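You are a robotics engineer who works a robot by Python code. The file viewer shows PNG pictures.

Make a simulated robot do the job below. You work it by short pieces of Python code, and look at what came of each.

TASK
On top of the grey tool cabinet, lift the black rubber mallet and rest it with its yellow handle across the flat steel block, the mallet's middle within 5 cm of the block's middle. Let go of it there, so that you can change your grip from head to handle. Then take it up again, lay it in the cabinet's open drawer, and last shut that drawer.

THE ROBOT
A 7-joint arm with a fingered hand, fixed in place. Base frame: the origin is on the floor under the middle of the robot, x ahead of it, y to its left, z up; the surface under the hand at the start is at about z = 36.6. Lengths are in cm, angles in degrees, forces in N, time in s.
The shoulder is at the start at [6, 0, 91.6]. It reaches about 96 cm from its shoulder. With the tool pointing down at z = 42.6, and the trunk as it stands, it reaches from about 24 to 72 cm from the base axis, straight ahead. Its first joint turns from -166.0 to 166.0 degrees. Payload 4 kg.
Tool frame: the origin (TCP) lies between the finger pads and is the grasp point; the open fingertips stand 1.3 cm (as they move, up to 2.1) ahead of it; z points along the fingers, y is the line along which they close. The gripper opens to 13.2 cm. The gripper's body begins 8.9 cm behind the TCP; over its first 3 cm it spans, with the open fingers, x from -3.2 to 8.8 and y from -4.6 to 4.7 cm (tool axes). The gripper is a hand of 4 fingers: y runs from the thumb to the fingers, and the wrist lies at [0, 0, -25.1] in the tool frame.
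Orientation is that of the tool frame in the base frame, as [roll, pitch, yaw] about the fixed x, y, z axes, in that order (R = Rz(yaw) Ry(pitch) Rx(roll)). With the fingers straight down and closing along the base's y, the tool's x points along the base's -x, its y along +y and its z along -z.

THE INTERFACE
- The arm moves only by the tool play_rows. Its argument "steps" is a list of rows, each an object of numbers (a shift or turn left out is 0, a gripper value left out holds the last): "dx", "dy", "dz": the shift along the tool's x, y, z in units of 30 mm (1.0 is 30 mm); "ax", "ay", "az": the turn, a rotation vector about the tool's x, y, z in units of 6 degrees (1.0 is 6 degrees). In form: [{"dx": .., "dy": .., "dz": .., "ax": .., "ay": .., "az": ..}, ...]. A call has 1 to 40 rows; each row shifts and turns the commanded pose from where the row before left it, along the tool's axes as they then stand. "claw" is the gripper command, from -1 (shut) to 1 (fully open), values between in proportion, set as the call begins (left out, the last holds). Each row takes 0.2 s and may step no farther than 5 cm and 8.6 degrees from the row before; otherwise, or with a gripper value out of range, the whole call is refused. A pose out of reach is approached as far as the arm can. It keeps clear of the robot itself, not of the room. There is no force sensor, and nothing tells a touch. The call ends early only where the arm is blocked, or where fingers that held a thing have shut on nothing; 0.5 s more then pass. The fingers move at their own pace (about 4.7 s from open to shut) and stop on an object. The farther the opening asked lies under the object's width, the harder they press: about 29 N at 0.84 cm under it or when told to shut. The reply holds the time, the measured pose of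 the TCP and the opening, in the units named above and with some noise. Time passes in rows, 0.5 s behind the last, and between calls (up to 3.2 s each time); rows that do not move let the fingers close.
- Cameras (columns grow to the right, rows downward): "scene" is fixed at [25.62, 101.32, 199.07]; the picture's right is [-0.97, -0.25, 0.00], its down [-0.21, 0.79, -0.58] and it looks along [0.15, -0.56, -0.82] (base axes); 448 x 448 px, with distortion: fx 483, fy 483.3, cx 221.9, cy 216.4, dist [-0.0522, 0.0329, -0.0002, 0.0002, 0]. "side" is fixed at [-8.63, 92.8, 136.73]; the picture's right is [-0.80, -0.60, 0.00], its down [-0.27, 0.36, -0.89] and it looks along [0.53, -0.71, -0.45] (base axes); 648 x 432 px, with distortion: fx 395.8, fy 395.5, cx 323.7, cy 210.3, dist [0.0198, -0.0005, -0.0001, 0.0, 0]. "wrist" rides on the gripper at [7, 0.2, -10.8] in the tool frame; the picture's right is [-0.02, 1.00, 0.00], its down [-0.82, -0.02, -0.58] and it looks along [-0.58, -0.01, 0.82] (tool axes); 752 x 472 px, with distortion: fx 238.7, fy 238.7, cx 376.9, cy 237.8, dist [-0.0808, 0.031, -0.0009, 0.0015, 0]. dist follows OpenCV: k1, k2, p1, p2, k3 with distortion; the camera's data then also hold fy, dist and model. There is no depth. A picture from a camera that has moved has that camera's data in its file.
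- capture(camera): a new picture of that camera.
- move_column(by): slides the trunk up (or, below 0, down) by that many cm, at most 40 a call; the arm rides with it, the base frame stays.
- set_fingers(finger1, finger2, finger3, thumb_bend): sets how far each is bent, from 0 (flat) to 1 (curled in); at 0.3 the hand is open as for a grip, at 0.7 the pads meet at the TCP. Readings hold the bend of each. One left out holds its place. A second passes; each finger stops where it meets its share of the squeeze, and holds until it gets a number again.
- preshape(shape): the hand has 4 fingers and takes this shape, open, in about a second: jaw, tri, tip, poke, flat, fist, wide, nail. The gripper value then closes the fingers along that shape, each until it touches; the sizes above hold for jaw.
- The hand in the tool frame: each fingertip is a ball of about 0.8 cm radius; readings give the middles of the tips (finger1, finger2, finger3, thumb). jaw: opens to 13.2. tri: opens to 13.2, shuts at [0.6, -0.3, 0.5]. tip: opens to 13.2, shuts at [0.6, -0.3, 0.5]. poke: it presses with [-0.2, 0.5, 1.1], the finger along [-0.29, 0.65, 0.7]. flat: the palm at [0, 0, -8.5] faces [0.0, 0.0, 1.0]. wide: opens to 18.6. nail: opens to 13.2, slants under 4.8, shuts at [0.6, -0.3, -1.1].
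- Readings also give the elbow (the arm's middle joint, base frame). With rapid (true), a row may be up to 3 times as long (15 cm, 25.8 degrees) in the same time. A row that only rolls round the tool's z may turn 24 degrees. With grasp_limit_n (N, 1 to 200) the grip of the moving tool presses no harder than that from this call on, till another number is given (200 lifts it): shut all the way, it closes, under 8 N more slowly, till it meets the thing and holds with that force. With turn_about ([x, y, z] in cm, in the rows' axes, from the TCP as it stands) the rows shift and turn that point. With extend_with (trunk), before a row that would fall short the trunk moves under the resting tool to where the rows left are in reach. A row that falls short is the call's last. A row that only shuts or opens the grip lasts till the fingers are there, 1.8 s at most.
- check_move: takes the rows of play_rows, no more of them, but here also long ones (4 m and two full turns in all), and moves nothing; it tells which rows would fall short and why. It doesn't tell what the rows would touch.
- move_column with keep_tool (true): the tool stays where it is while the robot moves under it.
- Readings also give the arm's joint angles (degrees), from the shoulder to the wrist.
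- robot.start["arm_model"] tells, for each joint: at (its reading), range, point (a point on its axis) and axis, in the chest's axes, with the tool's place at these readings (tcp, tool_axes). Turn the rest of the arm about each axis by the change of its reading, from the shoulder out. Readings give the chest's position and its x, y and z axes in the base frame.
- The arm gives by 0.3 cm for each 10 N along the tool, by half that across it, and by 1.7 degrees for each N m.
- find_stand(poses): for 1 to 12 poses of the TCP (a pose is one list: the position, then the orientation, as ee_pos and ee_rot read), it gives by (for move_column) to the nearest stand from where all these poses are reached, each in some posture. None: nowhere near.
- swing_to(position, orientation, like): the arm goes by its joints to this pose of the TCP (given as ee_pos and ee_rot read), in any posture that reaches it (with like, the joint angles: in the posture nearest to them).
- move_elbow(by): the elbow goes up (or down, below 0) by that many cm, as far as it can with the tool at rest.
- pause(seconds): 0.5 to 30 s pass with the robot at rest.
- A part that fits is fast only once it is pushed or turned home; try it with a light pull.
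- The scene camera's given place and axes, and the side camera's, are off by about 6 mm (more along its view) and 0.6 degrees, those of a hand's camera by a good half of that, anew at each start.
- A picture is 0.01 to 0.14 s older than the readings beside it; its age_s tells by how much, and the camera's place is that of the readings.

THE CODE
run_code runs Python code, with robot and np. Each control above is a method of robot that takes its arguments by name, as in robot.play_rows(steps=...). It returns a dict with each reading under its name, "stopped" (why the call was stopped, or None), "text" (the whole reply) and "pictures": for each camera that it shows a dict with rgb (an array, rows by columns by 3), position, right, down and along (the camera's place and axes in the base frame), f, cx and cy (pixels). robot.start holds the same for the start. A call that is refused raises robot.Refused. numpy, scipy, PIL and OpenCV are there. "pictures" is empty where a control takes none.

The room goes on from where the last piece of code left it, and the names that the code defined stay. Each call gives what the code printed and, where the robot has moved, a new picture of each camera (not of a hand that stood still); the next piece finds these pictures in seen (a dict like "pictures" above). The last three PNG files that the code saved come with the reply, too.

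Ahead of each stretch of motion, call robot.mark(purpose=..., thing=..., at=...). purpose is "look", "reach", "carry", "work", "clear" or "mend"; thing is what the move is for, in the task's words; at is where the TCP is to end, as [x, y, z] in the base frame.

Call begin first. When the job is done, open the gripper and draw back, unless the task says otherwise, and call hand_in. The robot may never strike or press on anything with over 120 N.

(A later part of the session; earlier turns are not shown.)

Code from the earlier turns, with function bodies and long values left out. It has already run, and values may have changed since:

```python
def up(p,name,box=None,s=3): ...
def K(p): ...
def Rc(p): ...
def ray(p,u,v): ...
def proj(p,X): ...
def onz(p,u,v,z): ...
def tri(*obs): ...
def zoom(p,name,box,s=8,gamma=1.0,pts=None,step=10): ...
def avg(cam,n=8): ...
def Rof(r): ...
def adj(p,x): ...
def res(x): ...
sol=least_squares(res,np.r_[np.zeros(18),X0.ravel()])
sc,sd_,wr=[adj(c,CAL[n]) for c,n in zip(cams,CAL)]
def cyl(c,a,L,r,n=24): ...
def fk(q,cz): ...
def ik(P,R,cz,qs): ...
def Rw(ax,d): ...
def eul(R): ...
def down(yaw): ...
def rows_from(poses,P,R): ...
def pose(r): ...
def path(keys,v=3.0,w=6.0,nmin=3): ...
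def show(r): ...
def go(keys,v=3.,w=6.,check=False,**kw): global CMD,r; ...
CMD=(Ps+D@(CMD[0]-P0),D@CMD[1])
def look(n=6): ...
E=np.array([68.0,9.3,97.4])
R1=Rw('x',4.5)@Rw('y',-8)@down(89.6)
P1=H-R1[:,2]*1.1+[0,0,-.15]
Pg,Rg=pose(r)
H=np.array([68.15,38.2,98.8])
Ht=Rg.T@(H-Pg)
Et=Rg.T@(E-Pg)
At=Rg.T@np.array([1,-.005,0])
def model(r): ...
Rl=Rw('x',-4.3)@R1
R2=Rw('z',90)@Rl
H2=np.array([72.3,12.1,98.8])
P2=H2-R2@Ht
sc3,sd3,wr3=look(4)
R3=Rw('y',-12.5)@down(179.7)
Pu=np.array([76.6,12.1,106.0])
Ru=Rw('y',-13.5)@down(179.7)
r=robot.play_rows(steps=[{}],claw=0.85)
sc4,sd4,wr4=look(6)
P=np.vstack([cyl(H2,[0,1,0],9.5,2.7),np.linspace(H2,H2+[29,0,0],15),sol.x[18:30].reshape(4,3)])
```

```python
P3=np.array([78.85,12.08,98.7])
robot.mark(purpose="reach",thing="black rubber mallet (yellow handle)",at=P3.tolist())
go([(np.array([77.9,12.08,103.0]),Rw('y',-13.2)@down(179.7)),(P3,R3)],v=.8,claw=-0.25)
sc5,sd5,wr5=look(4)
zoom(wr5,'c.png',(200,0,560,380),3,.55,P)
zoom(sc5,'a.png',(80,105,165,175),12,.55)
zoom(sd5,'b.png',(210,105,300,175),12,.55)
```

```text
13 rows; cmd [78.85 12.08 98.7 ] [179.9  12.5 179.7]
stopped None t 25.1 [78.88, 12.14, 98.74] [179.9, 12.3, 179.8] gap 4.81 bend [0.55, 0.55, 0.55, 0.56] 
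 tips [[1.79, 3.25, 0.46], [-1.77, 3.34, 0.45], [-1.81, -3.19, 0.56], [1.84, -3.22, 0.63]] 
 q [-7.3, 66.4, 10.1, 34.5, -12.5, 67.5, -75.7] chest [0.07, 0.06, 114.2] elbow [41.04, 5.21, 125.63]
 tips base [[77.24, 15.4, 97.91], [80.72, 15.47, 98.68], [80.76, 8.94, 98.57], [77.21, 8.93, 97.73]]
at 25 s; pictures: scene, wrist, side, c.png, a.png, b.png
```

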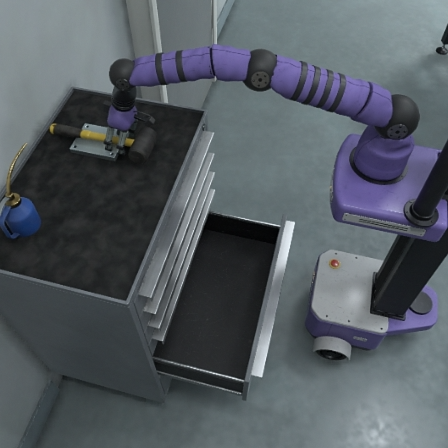

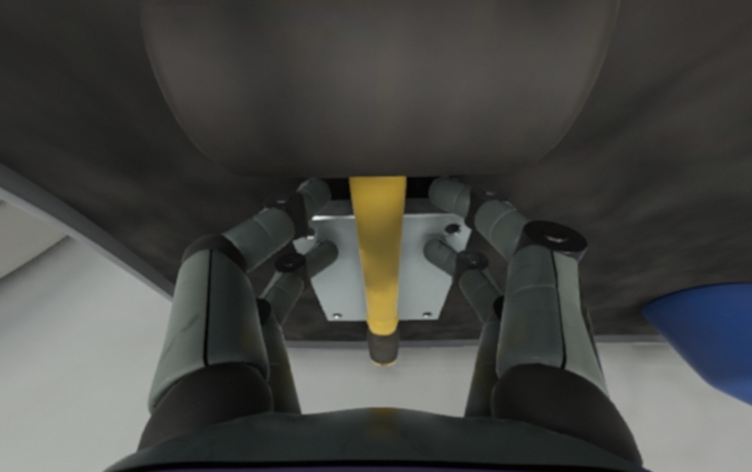

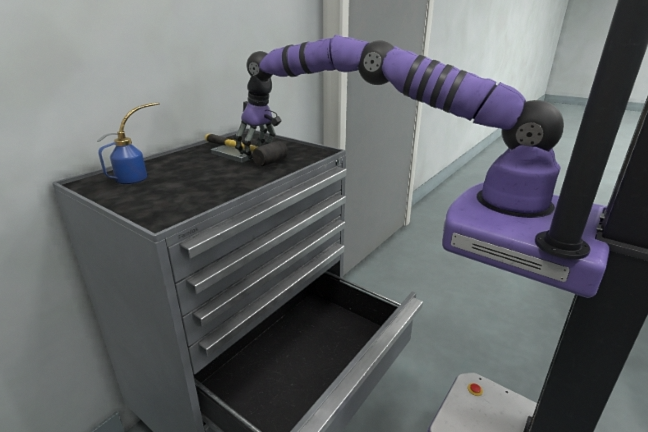

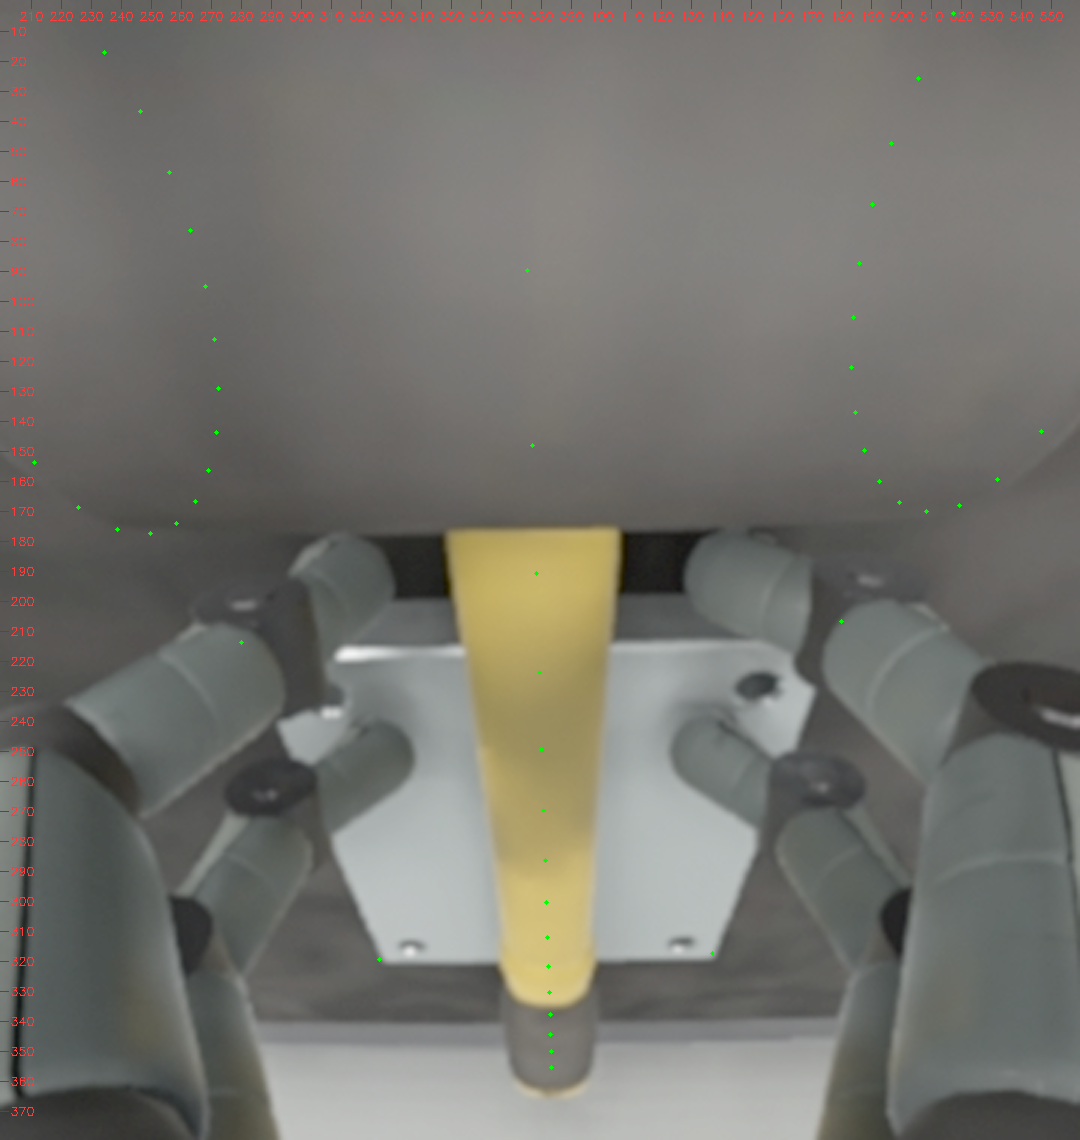

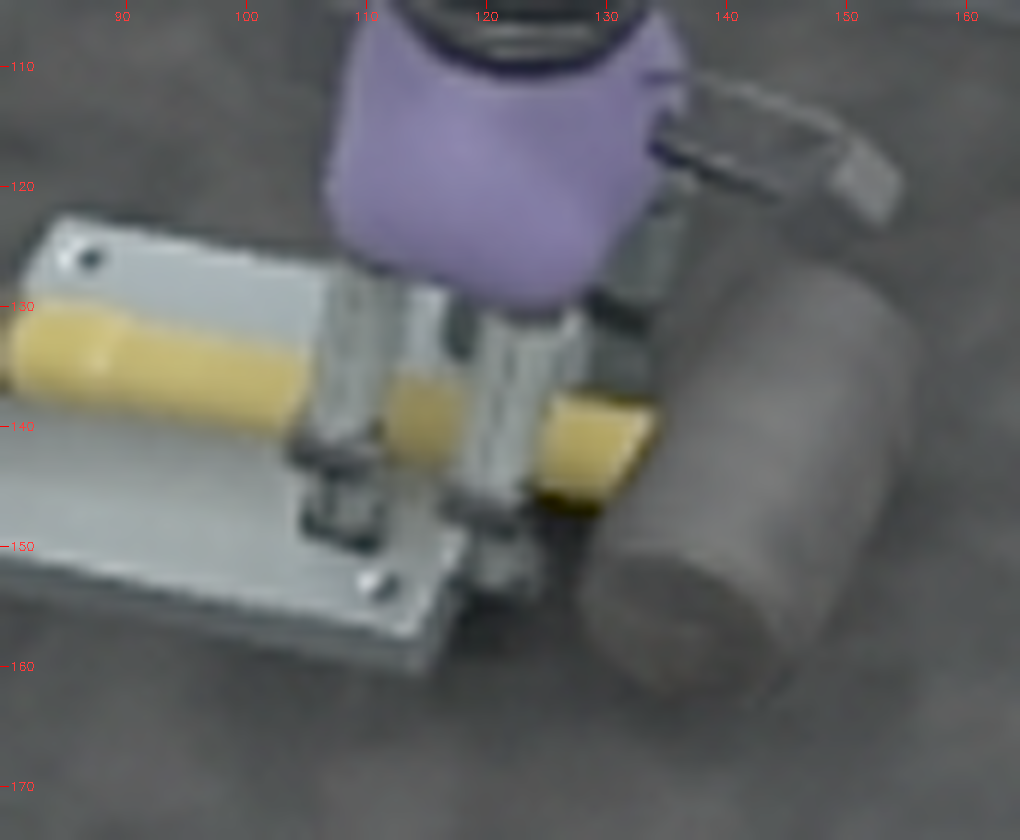

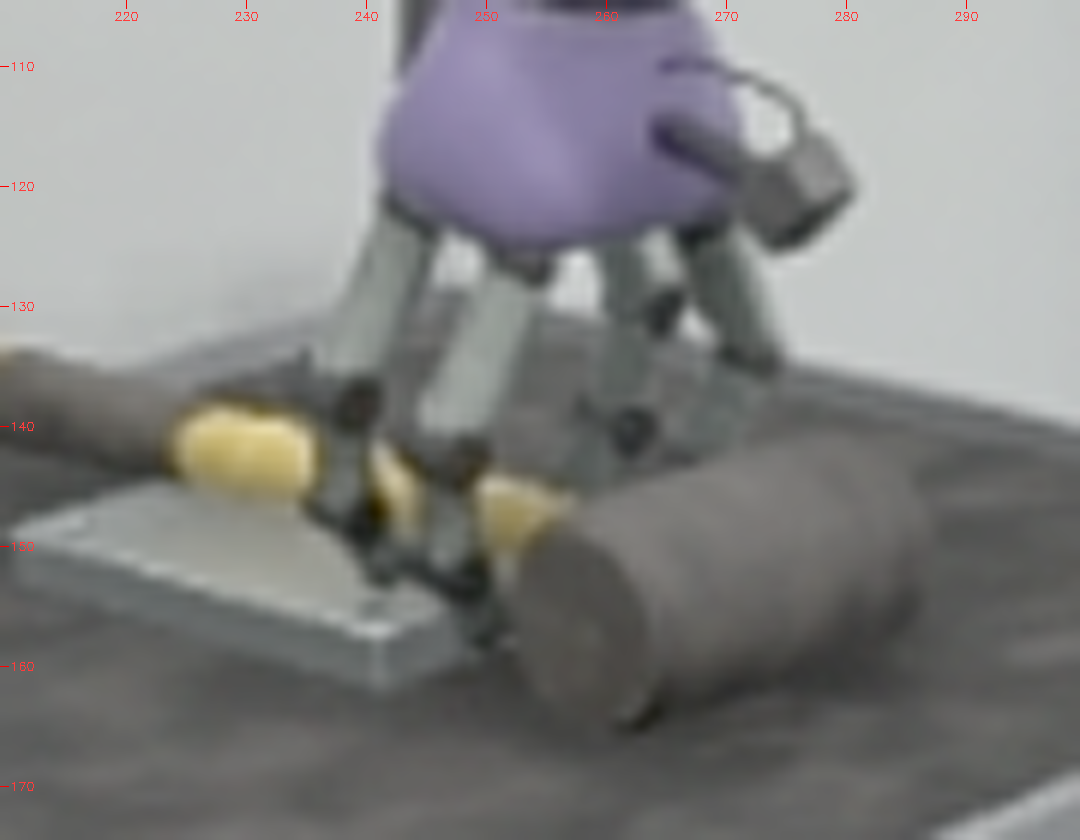

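```python
r=robot.play_rows(steps=[{}],claw=-1,grasp_limit_n=25);show(r)
sc6,sd6,wr6=look(4)
zoom(wr6,'c.png',(200,0,560,380),3,.55,P)
zoom(sc6,'a.png',(40,105,165,175),9,.55,P)
zoom(sd6,'b.png',(195,105,300,175),11,.55,P)
```

```text
stopped None t 28.0 [78.88, 12.01, 98.82] [180.0, 12.8, 179.9] gap 1.54 bend [0.69, 0.65, 0.66, 0.66] 
 tips [[1.82, 1.08, 0.3], [-1.79, 1.69, 0.52], [-1.78, -1.51, 0.38], [1.96, -1.14, 0.3]] 
 q [-7.3, 66.1, 10.1, 35.0, -12.6, 66.9, -75.7] chest [0.09, 0.06, 114.2] elbow [41.04, 5.34, 125.56]
 tips base [[77.17, 13.09, 98.12], [80.74, 13.7, 98.71], [80.7, 10.5, 98.84], [77.03, 10.87, 98.09]]
at 28 s; pictures: scene, wrist, side, c.png, a.png, b.png
```

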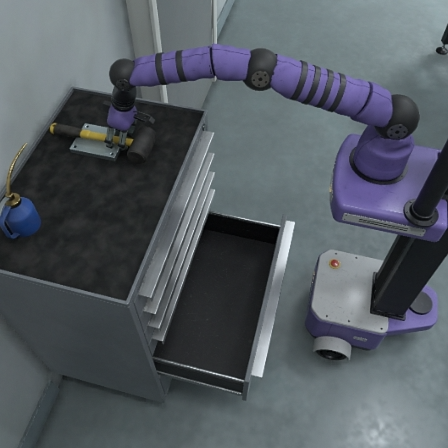

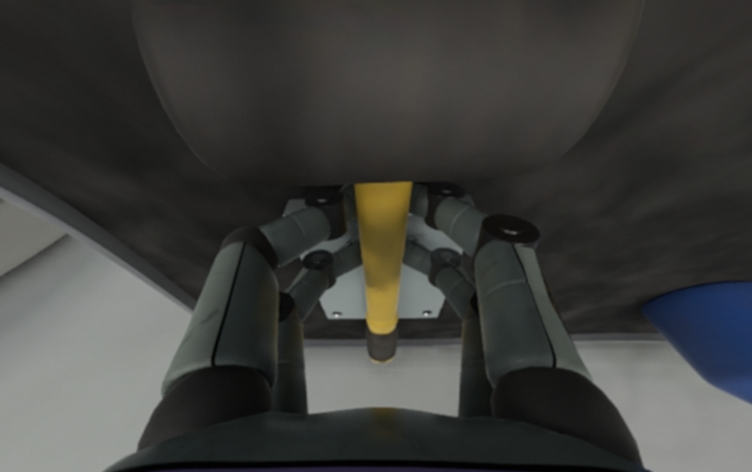

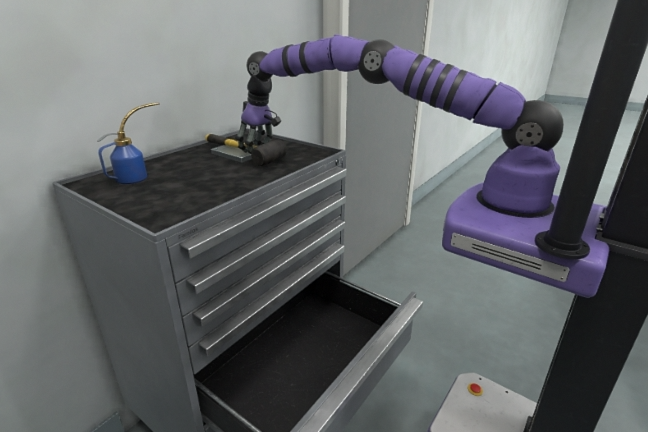

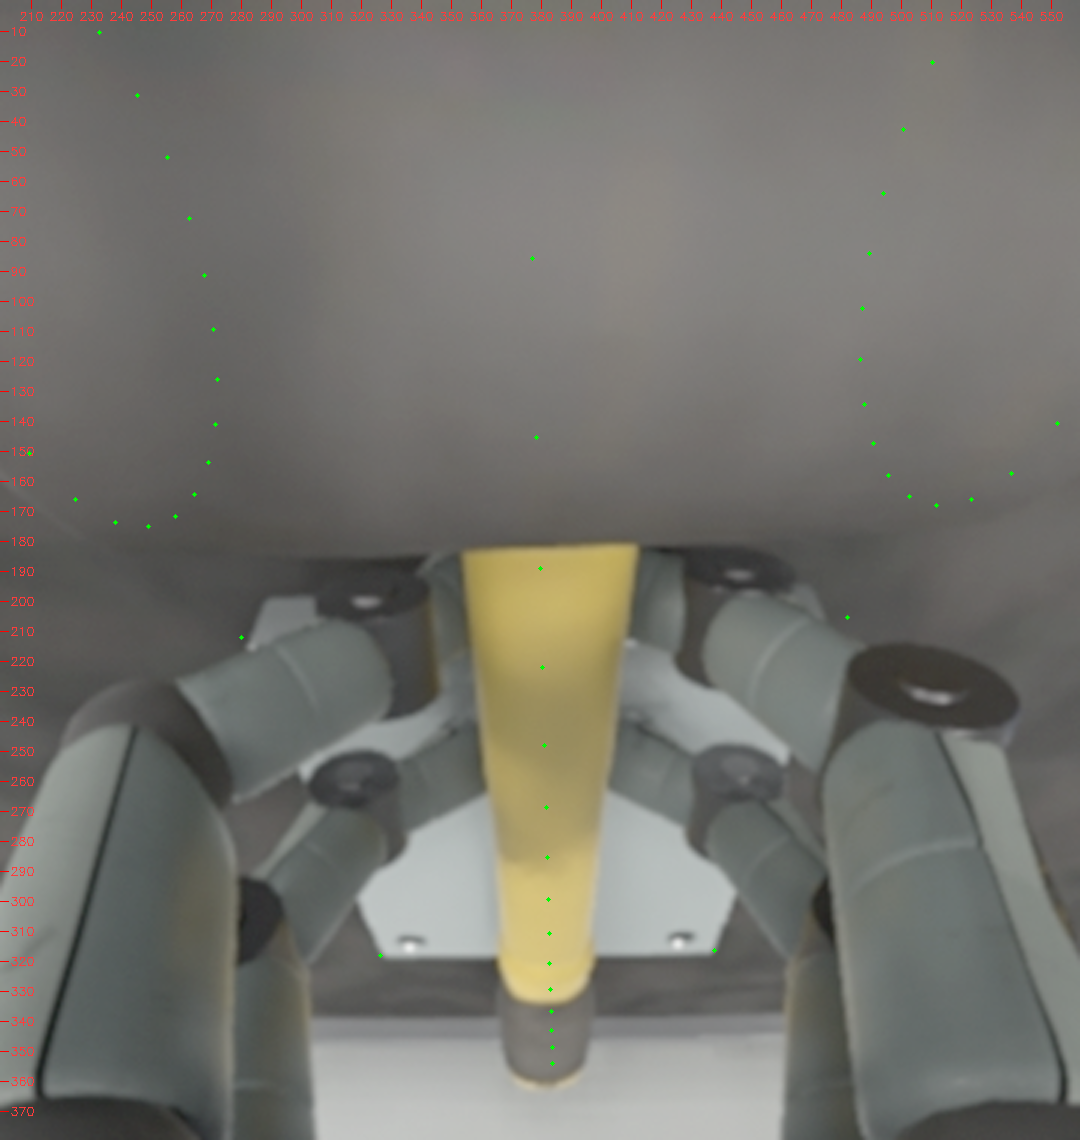

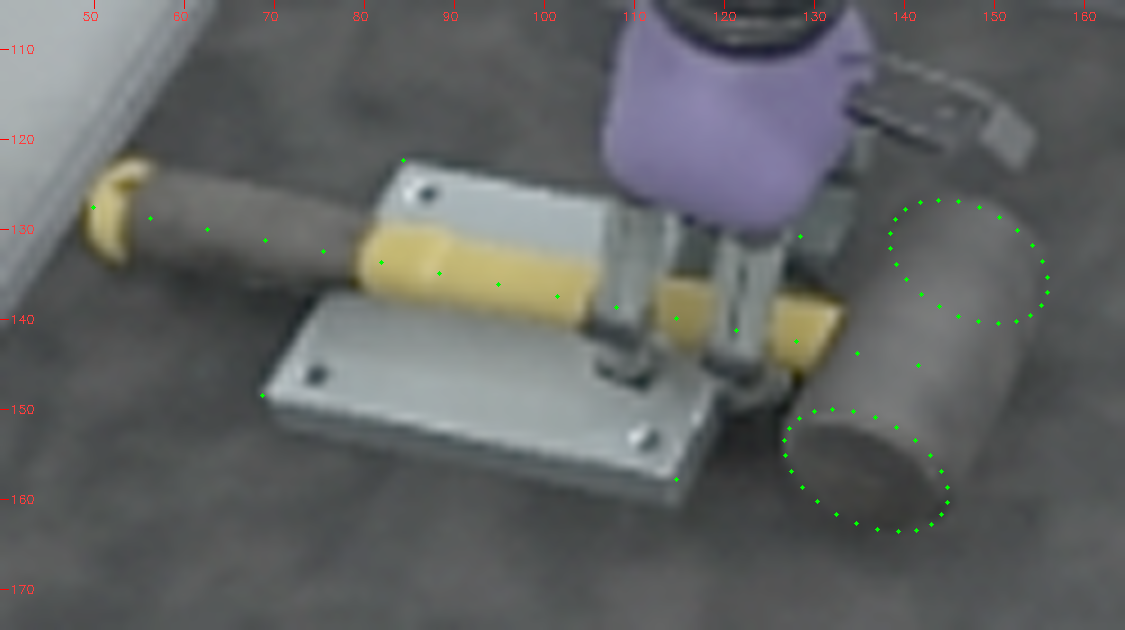

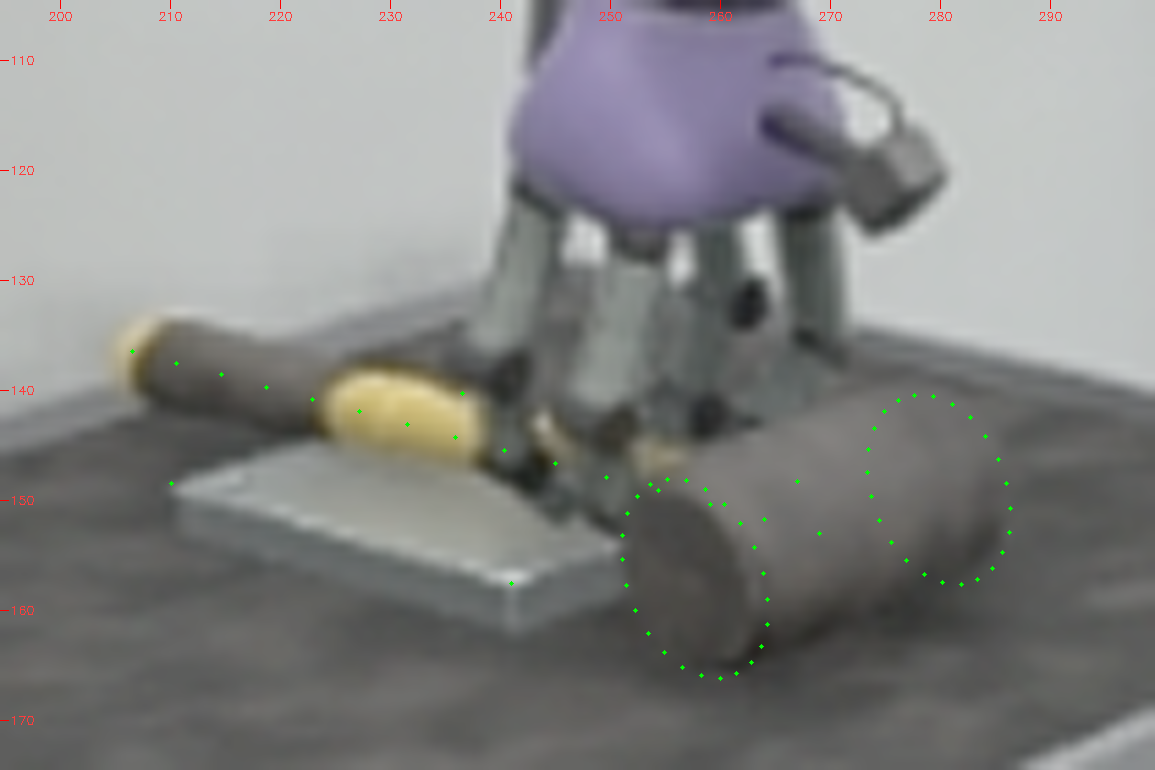

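```python
Pg,Rg=pose(r)
Ht=Rg.T@(np.array([72.35,12.15,99.2])-Pg);Et=Rg.T@(np.array([101.35,11.85,98.7])-Pg);At=Rg.T@np.array([.01,1,0])
robot.mark(purpose="carry",thing="black rubber mallet",at=[42.5,30,39.3])
go([(P3+[-.3,0,1.6],R3),(np.array([74.5,13,106.0]),Rw('z',-4)@Rw('y',-1)@R3)],v=1.8)
sc7,sd7,wr7=look(4)
zoom(wr7,'c.png',(120,0,660,380),2,.55,model(r))
zoom(sc7,'a.png',(40,85,175,175),8,.55,model(r))
zoom(sd7,'b.png',(195,85,315,175),9,.55,model(r))
```

```text
8 rows; cmd [ 74.5  13.  106. ] [179.9  13.5 175.7]
stopped None t 30.2 [74.45, 12.86, 106.2] [-179.9, 13.5, 176.1] gap 1.41 bend [0.73, 0.65, 0.66, 0.67] 
 tips [[1.76, 0.4, 0.12], [-1.81, 1.68, 0.35], [-1.78, -1.51, 0.38], [2.0, -0.65, 0.02]] 
 q [-8.1, 50.8, 9.1, 53.0, -12.4, 63.9, -68.7] chest [0.09, 0.07, 114.2] elbow [36.6, 5.15, 134.42]
 tips base [[72.8, 13.37, 105.67], [76.4, 14.41, 106.28], [76.16, 11.23, 106.25], [72.47, 12.34, 105.71]]
at 30 s; pictures: scene, wrist, side, c.png, a.png, b.png
```

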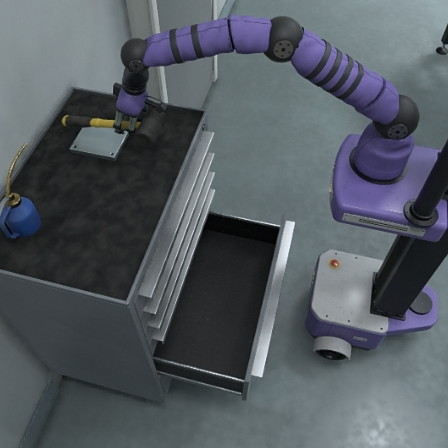

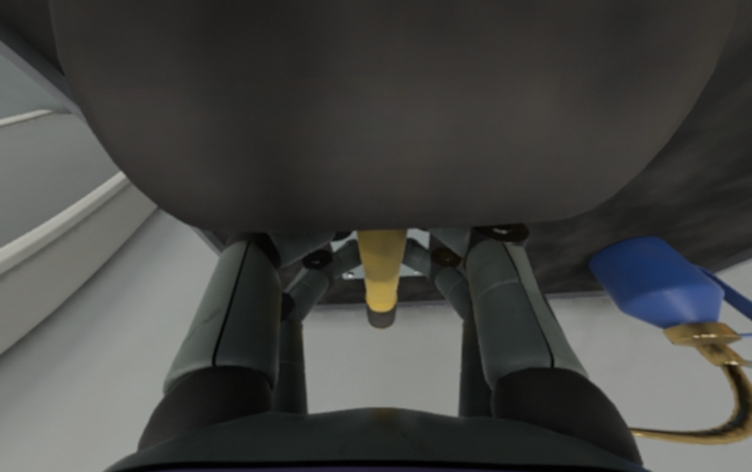

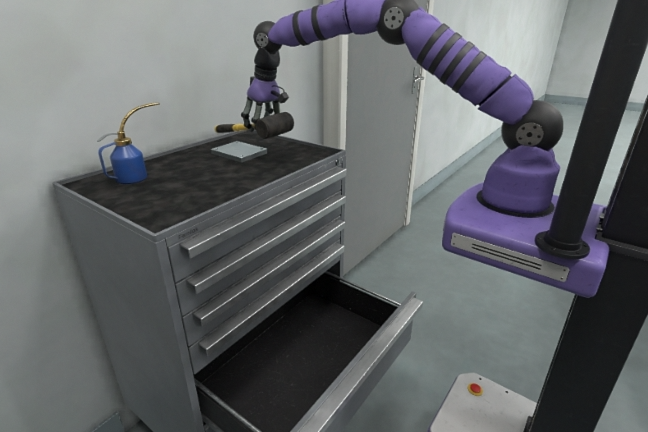

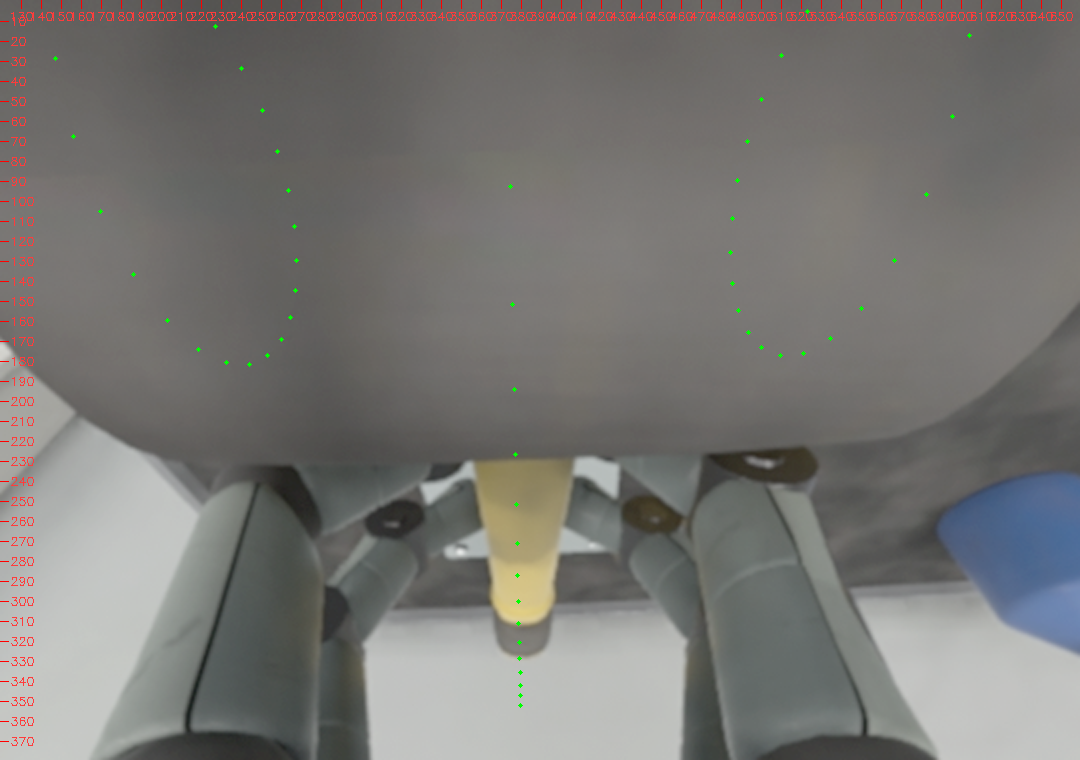

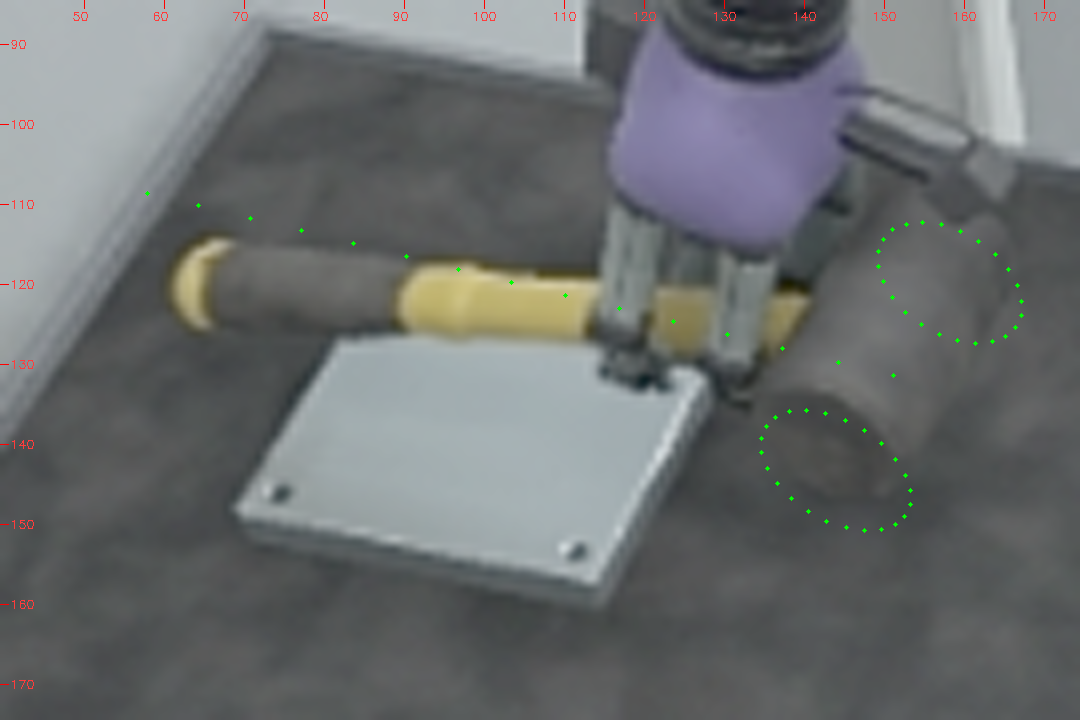

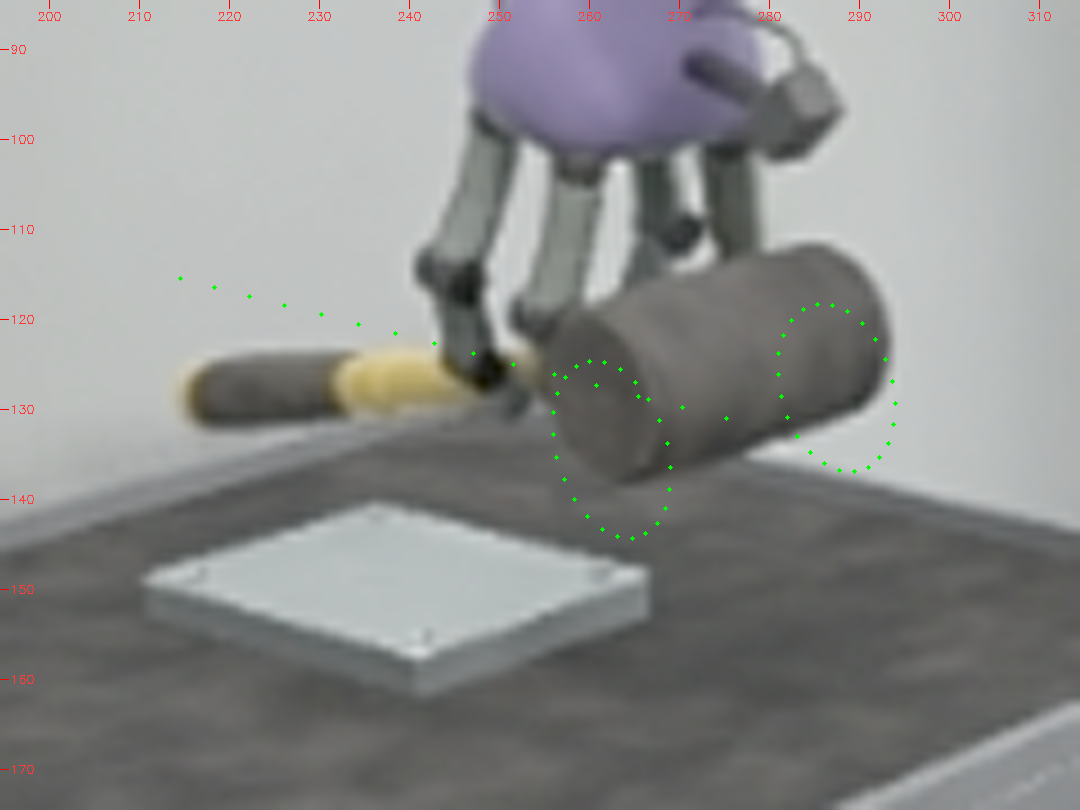

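```python
Pm,Rm=pose(r)
pts={'face':tri((sc7,143.6,139.8),(sd7,261.0,128.7)),'yb':tri((sc7,91.5,122),(sd7,234.2,127.3),(wr7,381,302)),'end':tri((sc7,64.5,120),(sd7,217.3,127.9),(wr7,381,318.5))}
for k,v in pts.items(): print(k,v,(Rm.T@(v[0]-Pm)).round(2))
a=pts['end'][0]-pts['yb'][0];print(np.degrees(np.arcsin(a[2]/np.linalg.norm(a))))
Hb=pts['face'][0]-4.8*Rm@At;a=pts['end'][0]-Hb;print(Hb,np.linalg.norm(a),np.degrees(np.arcsin(a[2]/np.linalg.norm(a))))
Ht=Rm.T@(Hb-Pm);Et=Ht+29*Rm.T@a/np.linalg.norm(a);print(Ht,Et,[ (Ht+(Et-Ht)*(x-Ht[0])/(Et[0]-Ht[0])).round(2) for x in (1.8,-1.8)])
print('platform',tri((sc,328.5,258),(sd_,439.5,316)),tri((sc,400,272),(sd_,539.5,359.5)),tri((sc,319,251),(sd_,432.5,305)))
zoom(wr7,'c.png',(0,0,752,380),2,.55,model(r))
zoom(sc7,'a.png',(40,85,175,175),8,.55,model(r))
zoom(sd7,'b.png',(195,85,315,175),9,.55,model(r))
```

```text
face (array([ 68.05,  18.67, 108.31]), [0.09, 0.09]) [ 6.1   5.35 -3.64]
yb (array([ 86.61,  12.18, 104.42]), [0.09, 0.11, 0.08]) [-11.43   0.16   4.57]
end (array([ 95.82,  11.47, 102.44]), [0.05, 0.06, 0.08]) [-19.95   0.08   8.66]
-12.098154534786408
[ 67.68204409  13.8838895  108.31766215] 28.846461439768245 -11.756731924618437
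[ 6.13907465  0.5548197  -3.65267126] [-20.08443871   0.07929431   8.72073662] [array([ 1.8 ,  0.48, -1.61]), array([-1.8 ,  0.41,  0.09])]
platform (array([12.79, 18.91, 72.22]), [0.2, 0.2]) (array([-8.76, 18.35, 71.87]), [0.02, 0.02]) (array([15.73, 17.08, 72.62]), [0.58, 0.58])
at 30 s; pictures: c.png, a.png, b.png
```

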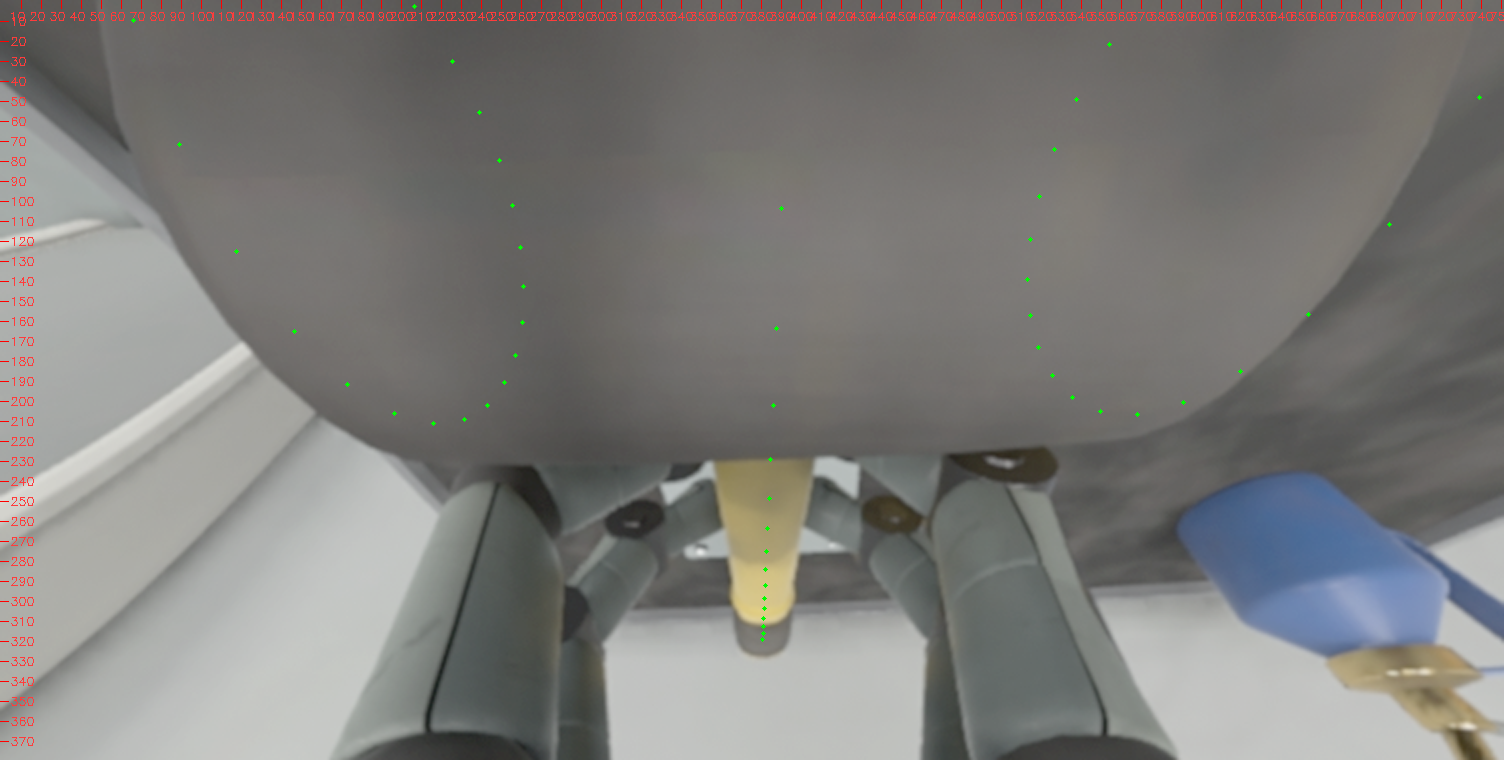

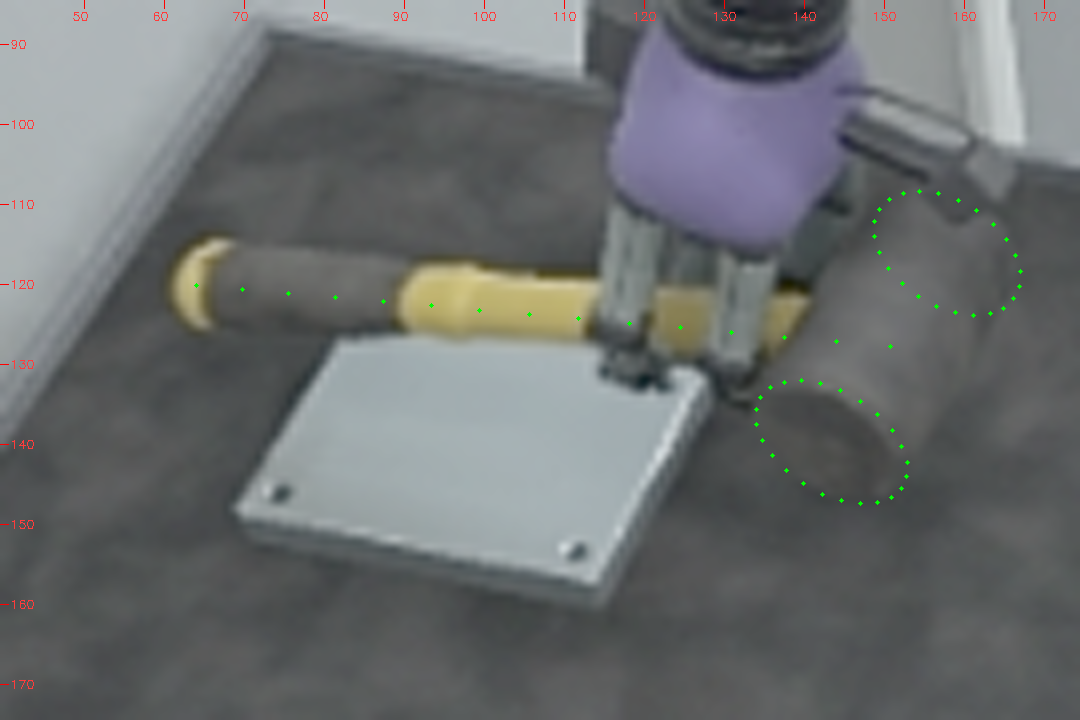

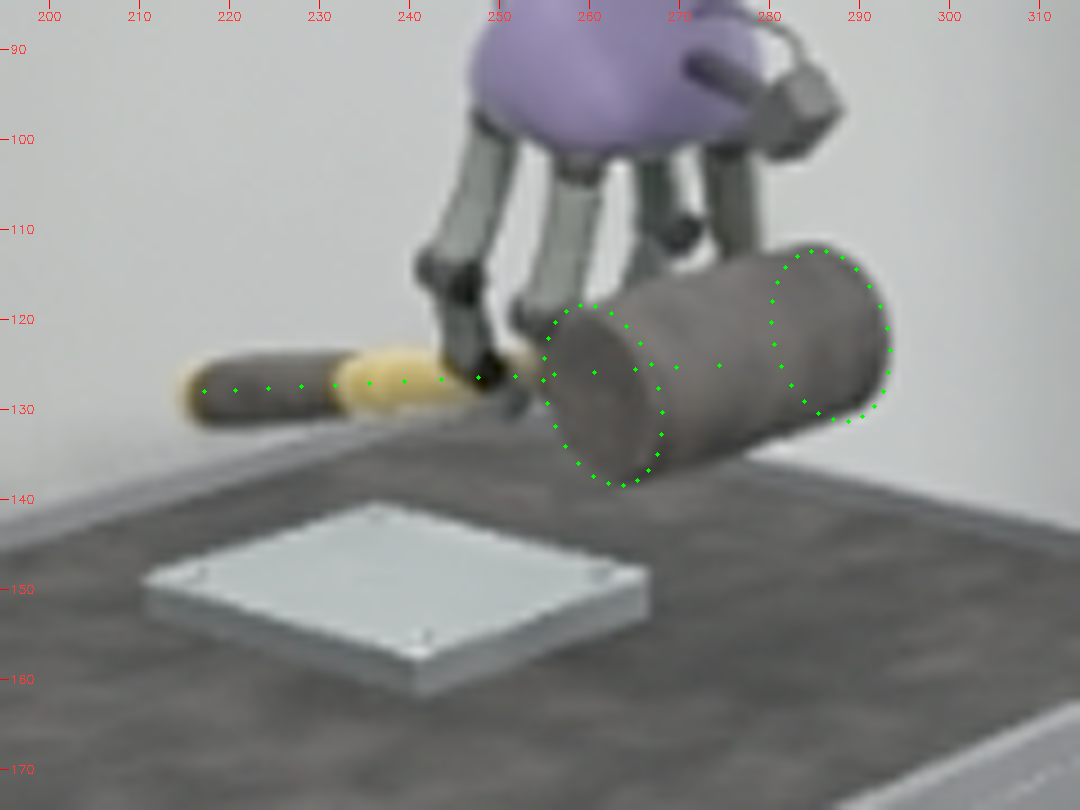

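```python
Ht=np.array([5.85,.25,-3.8]);Et=np.array([-20.3,.08,8.8])
R4=Rw('z',-90)@Rw('y',-22)@down(180)
P4=np.array([42.5,28,39.3])
robot.mark(purpose="carry",thing="black rubber mallet",at=P4.tolist())
keys=[(np.array([57,20,107.]),Rw('z',-50)@Rw('y',-19)@down(180)),(np.array([45,26.5,101.]),Rw('z',-86)@Rw('y',-22)@down(180)),(np.array([42.5,28,88.]),R4),(np.array([42.5,28,63.]),R4)]
ps=path([CMD]+keys,2.6,5.5)
for p,R in ps[::2]: print(p.round(1),(p+R@Et).round(1),(p+R@(Ht+[0,4.8,0])).round(1))
go(keys,v=2.6,w=5.5,check=True)
```

```text
[ 73.9  13.2 106.1] [ 95.6  11.1 102.4] [ 67.8  18.9 108.4]
[ 70.8  14.3 106.5] [ 92.1   9.3 103.2] [ 65.5  20.8 108.7]
[ 66.6  15.9 106.8] [ 86.6   6.9 104. ] [ 62.5  23.2 108.8]
[ 62.5  17.6 107. ] [ 80.5   5.  104.7] [ 59.9  25.6 108.8]
[ 58.5  19.3 107. ] [ 73.9   3.6 105.1] [ 57.4  27.7 108.7]
[ 54.7  21.1 106.8] [ 67.    2.7 105.3] [ 55.2  29.6 108.4]
[ 51.3  22.9 105.7] [ 59.8   2.6 104.6] [ 53.3  31.2 107.2]
[ 47.8  24.9 103.8] [ 52.4   3.2 103.1] [ 51.4  32.6 105.2]
[ 44.7  26.7 100.4] [46.1  4.6 99.8] [ 49.3  33.8 101.7]
[43.3 27.5 95.5] [43.9  5.4 95. ] [48.2 34.5 96.9]
[42.6 27.9 90.5] [42.7  5.8 89.9] [47.6 34.8 91.8]
[42.5 28.  85.3] [42.6  5.9 84.8] [47.6 34.8 86.7]
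[42.5 28.  80.2] [42.6  5.9 79.7] [47.6 34.8 81.5]
[42.5 28.  75.1] [42.6  5.9 74.5] [47.6 34.8 76.4]
[42.5 28.  70. ] [42.6  5.9 69.4] [47.6 34.8 71.3]
[42.5 28.  65.2] [42.6  5.9 64.6] [47.6 34.8 66.5]
[42.5 28.  63. ] [42.6  5.9 62.4] [47.6 34.8 64.3]
33 every row is in reach
fingertips at the last pose, as now bent (base frame): [[43.0, 29.7, 62.3], [44.3, 26.2, 63.3], [41.1, 26.2, 63.3], [41.9, 29.8, 62.2]]
at 30 s; pictures: scene, wrist, side
```

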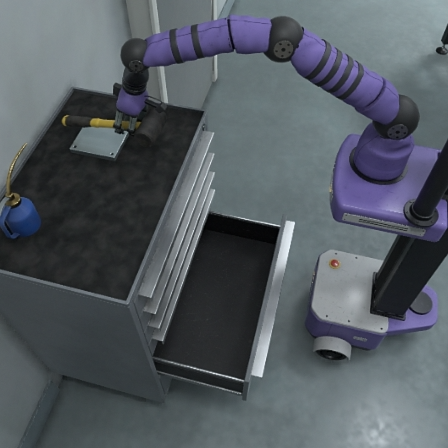

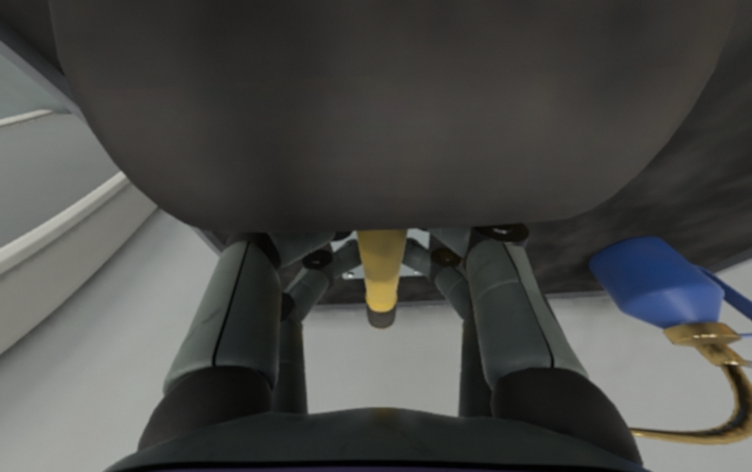

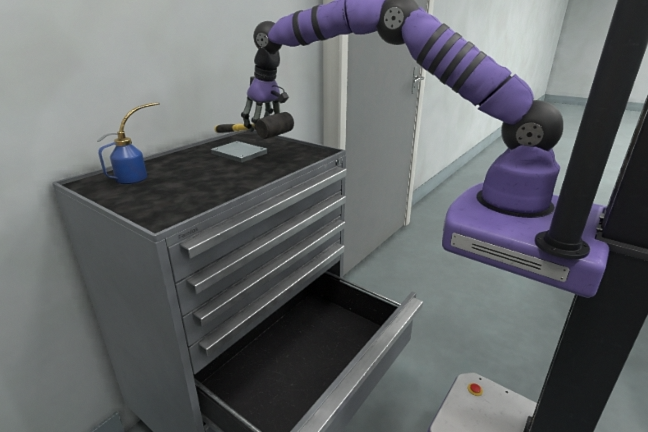

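```python
go(keys,v=2.6,w=5.5)
sc8,sd8,wr8=look(4)
def tipsb(r): 
    P,R=pose(r);return np.array(r['fingertips'])@R.T+P
def around(p,name,X,pts,hw=70,hh=60,s=8,g=.6):
    u,v=proj(p,X)[0].astype(int);h,w=p['rgb'].shape[:2]
    zoom(p,name,(max(0,u-hw),max(0,v-hh),min(w,u+hw),min(h,v+hh)),s,g,pts)
M=np.vstack([model(r),tipsb(r)])
around(sc8,'a.png',pose(r)[0]+[0,-6,0],M);around(sd8,'b.png',pose(r)[0]+[0,-6,0],M)
```

```text
33 rows; cmd [42.5 28.  63. ] [180.  22.  90.]
stopped None t 37.7 [42.57, 28.06, 62.96] [-179.8, 22.0, 90.1] gap 1.41 bend [0.73, 0.66, 0.66, 0.67] 
 tips [[1.76, 0.4, 0.12], [-1.79, 1.65, 0.37], [-1.78, -1.61, 0.39], [1.92, -0.73, 0.18]] 
 q [-53.1, 82.6, -11.1, 77.3, -4.8, 37.5, 54.2] chest [0.07, 0.09, 114.39] elbow [28.91, 29.12, 115.28]
 tips base [[42.97, 29.65, 62.19], [44.22, 26.26, 63.28], [40.96, 26.26, 63.27], [41.84, 29.77, 62.08]]
at 38 s; pictures: scene, wrist, side, a.png, b.png
```

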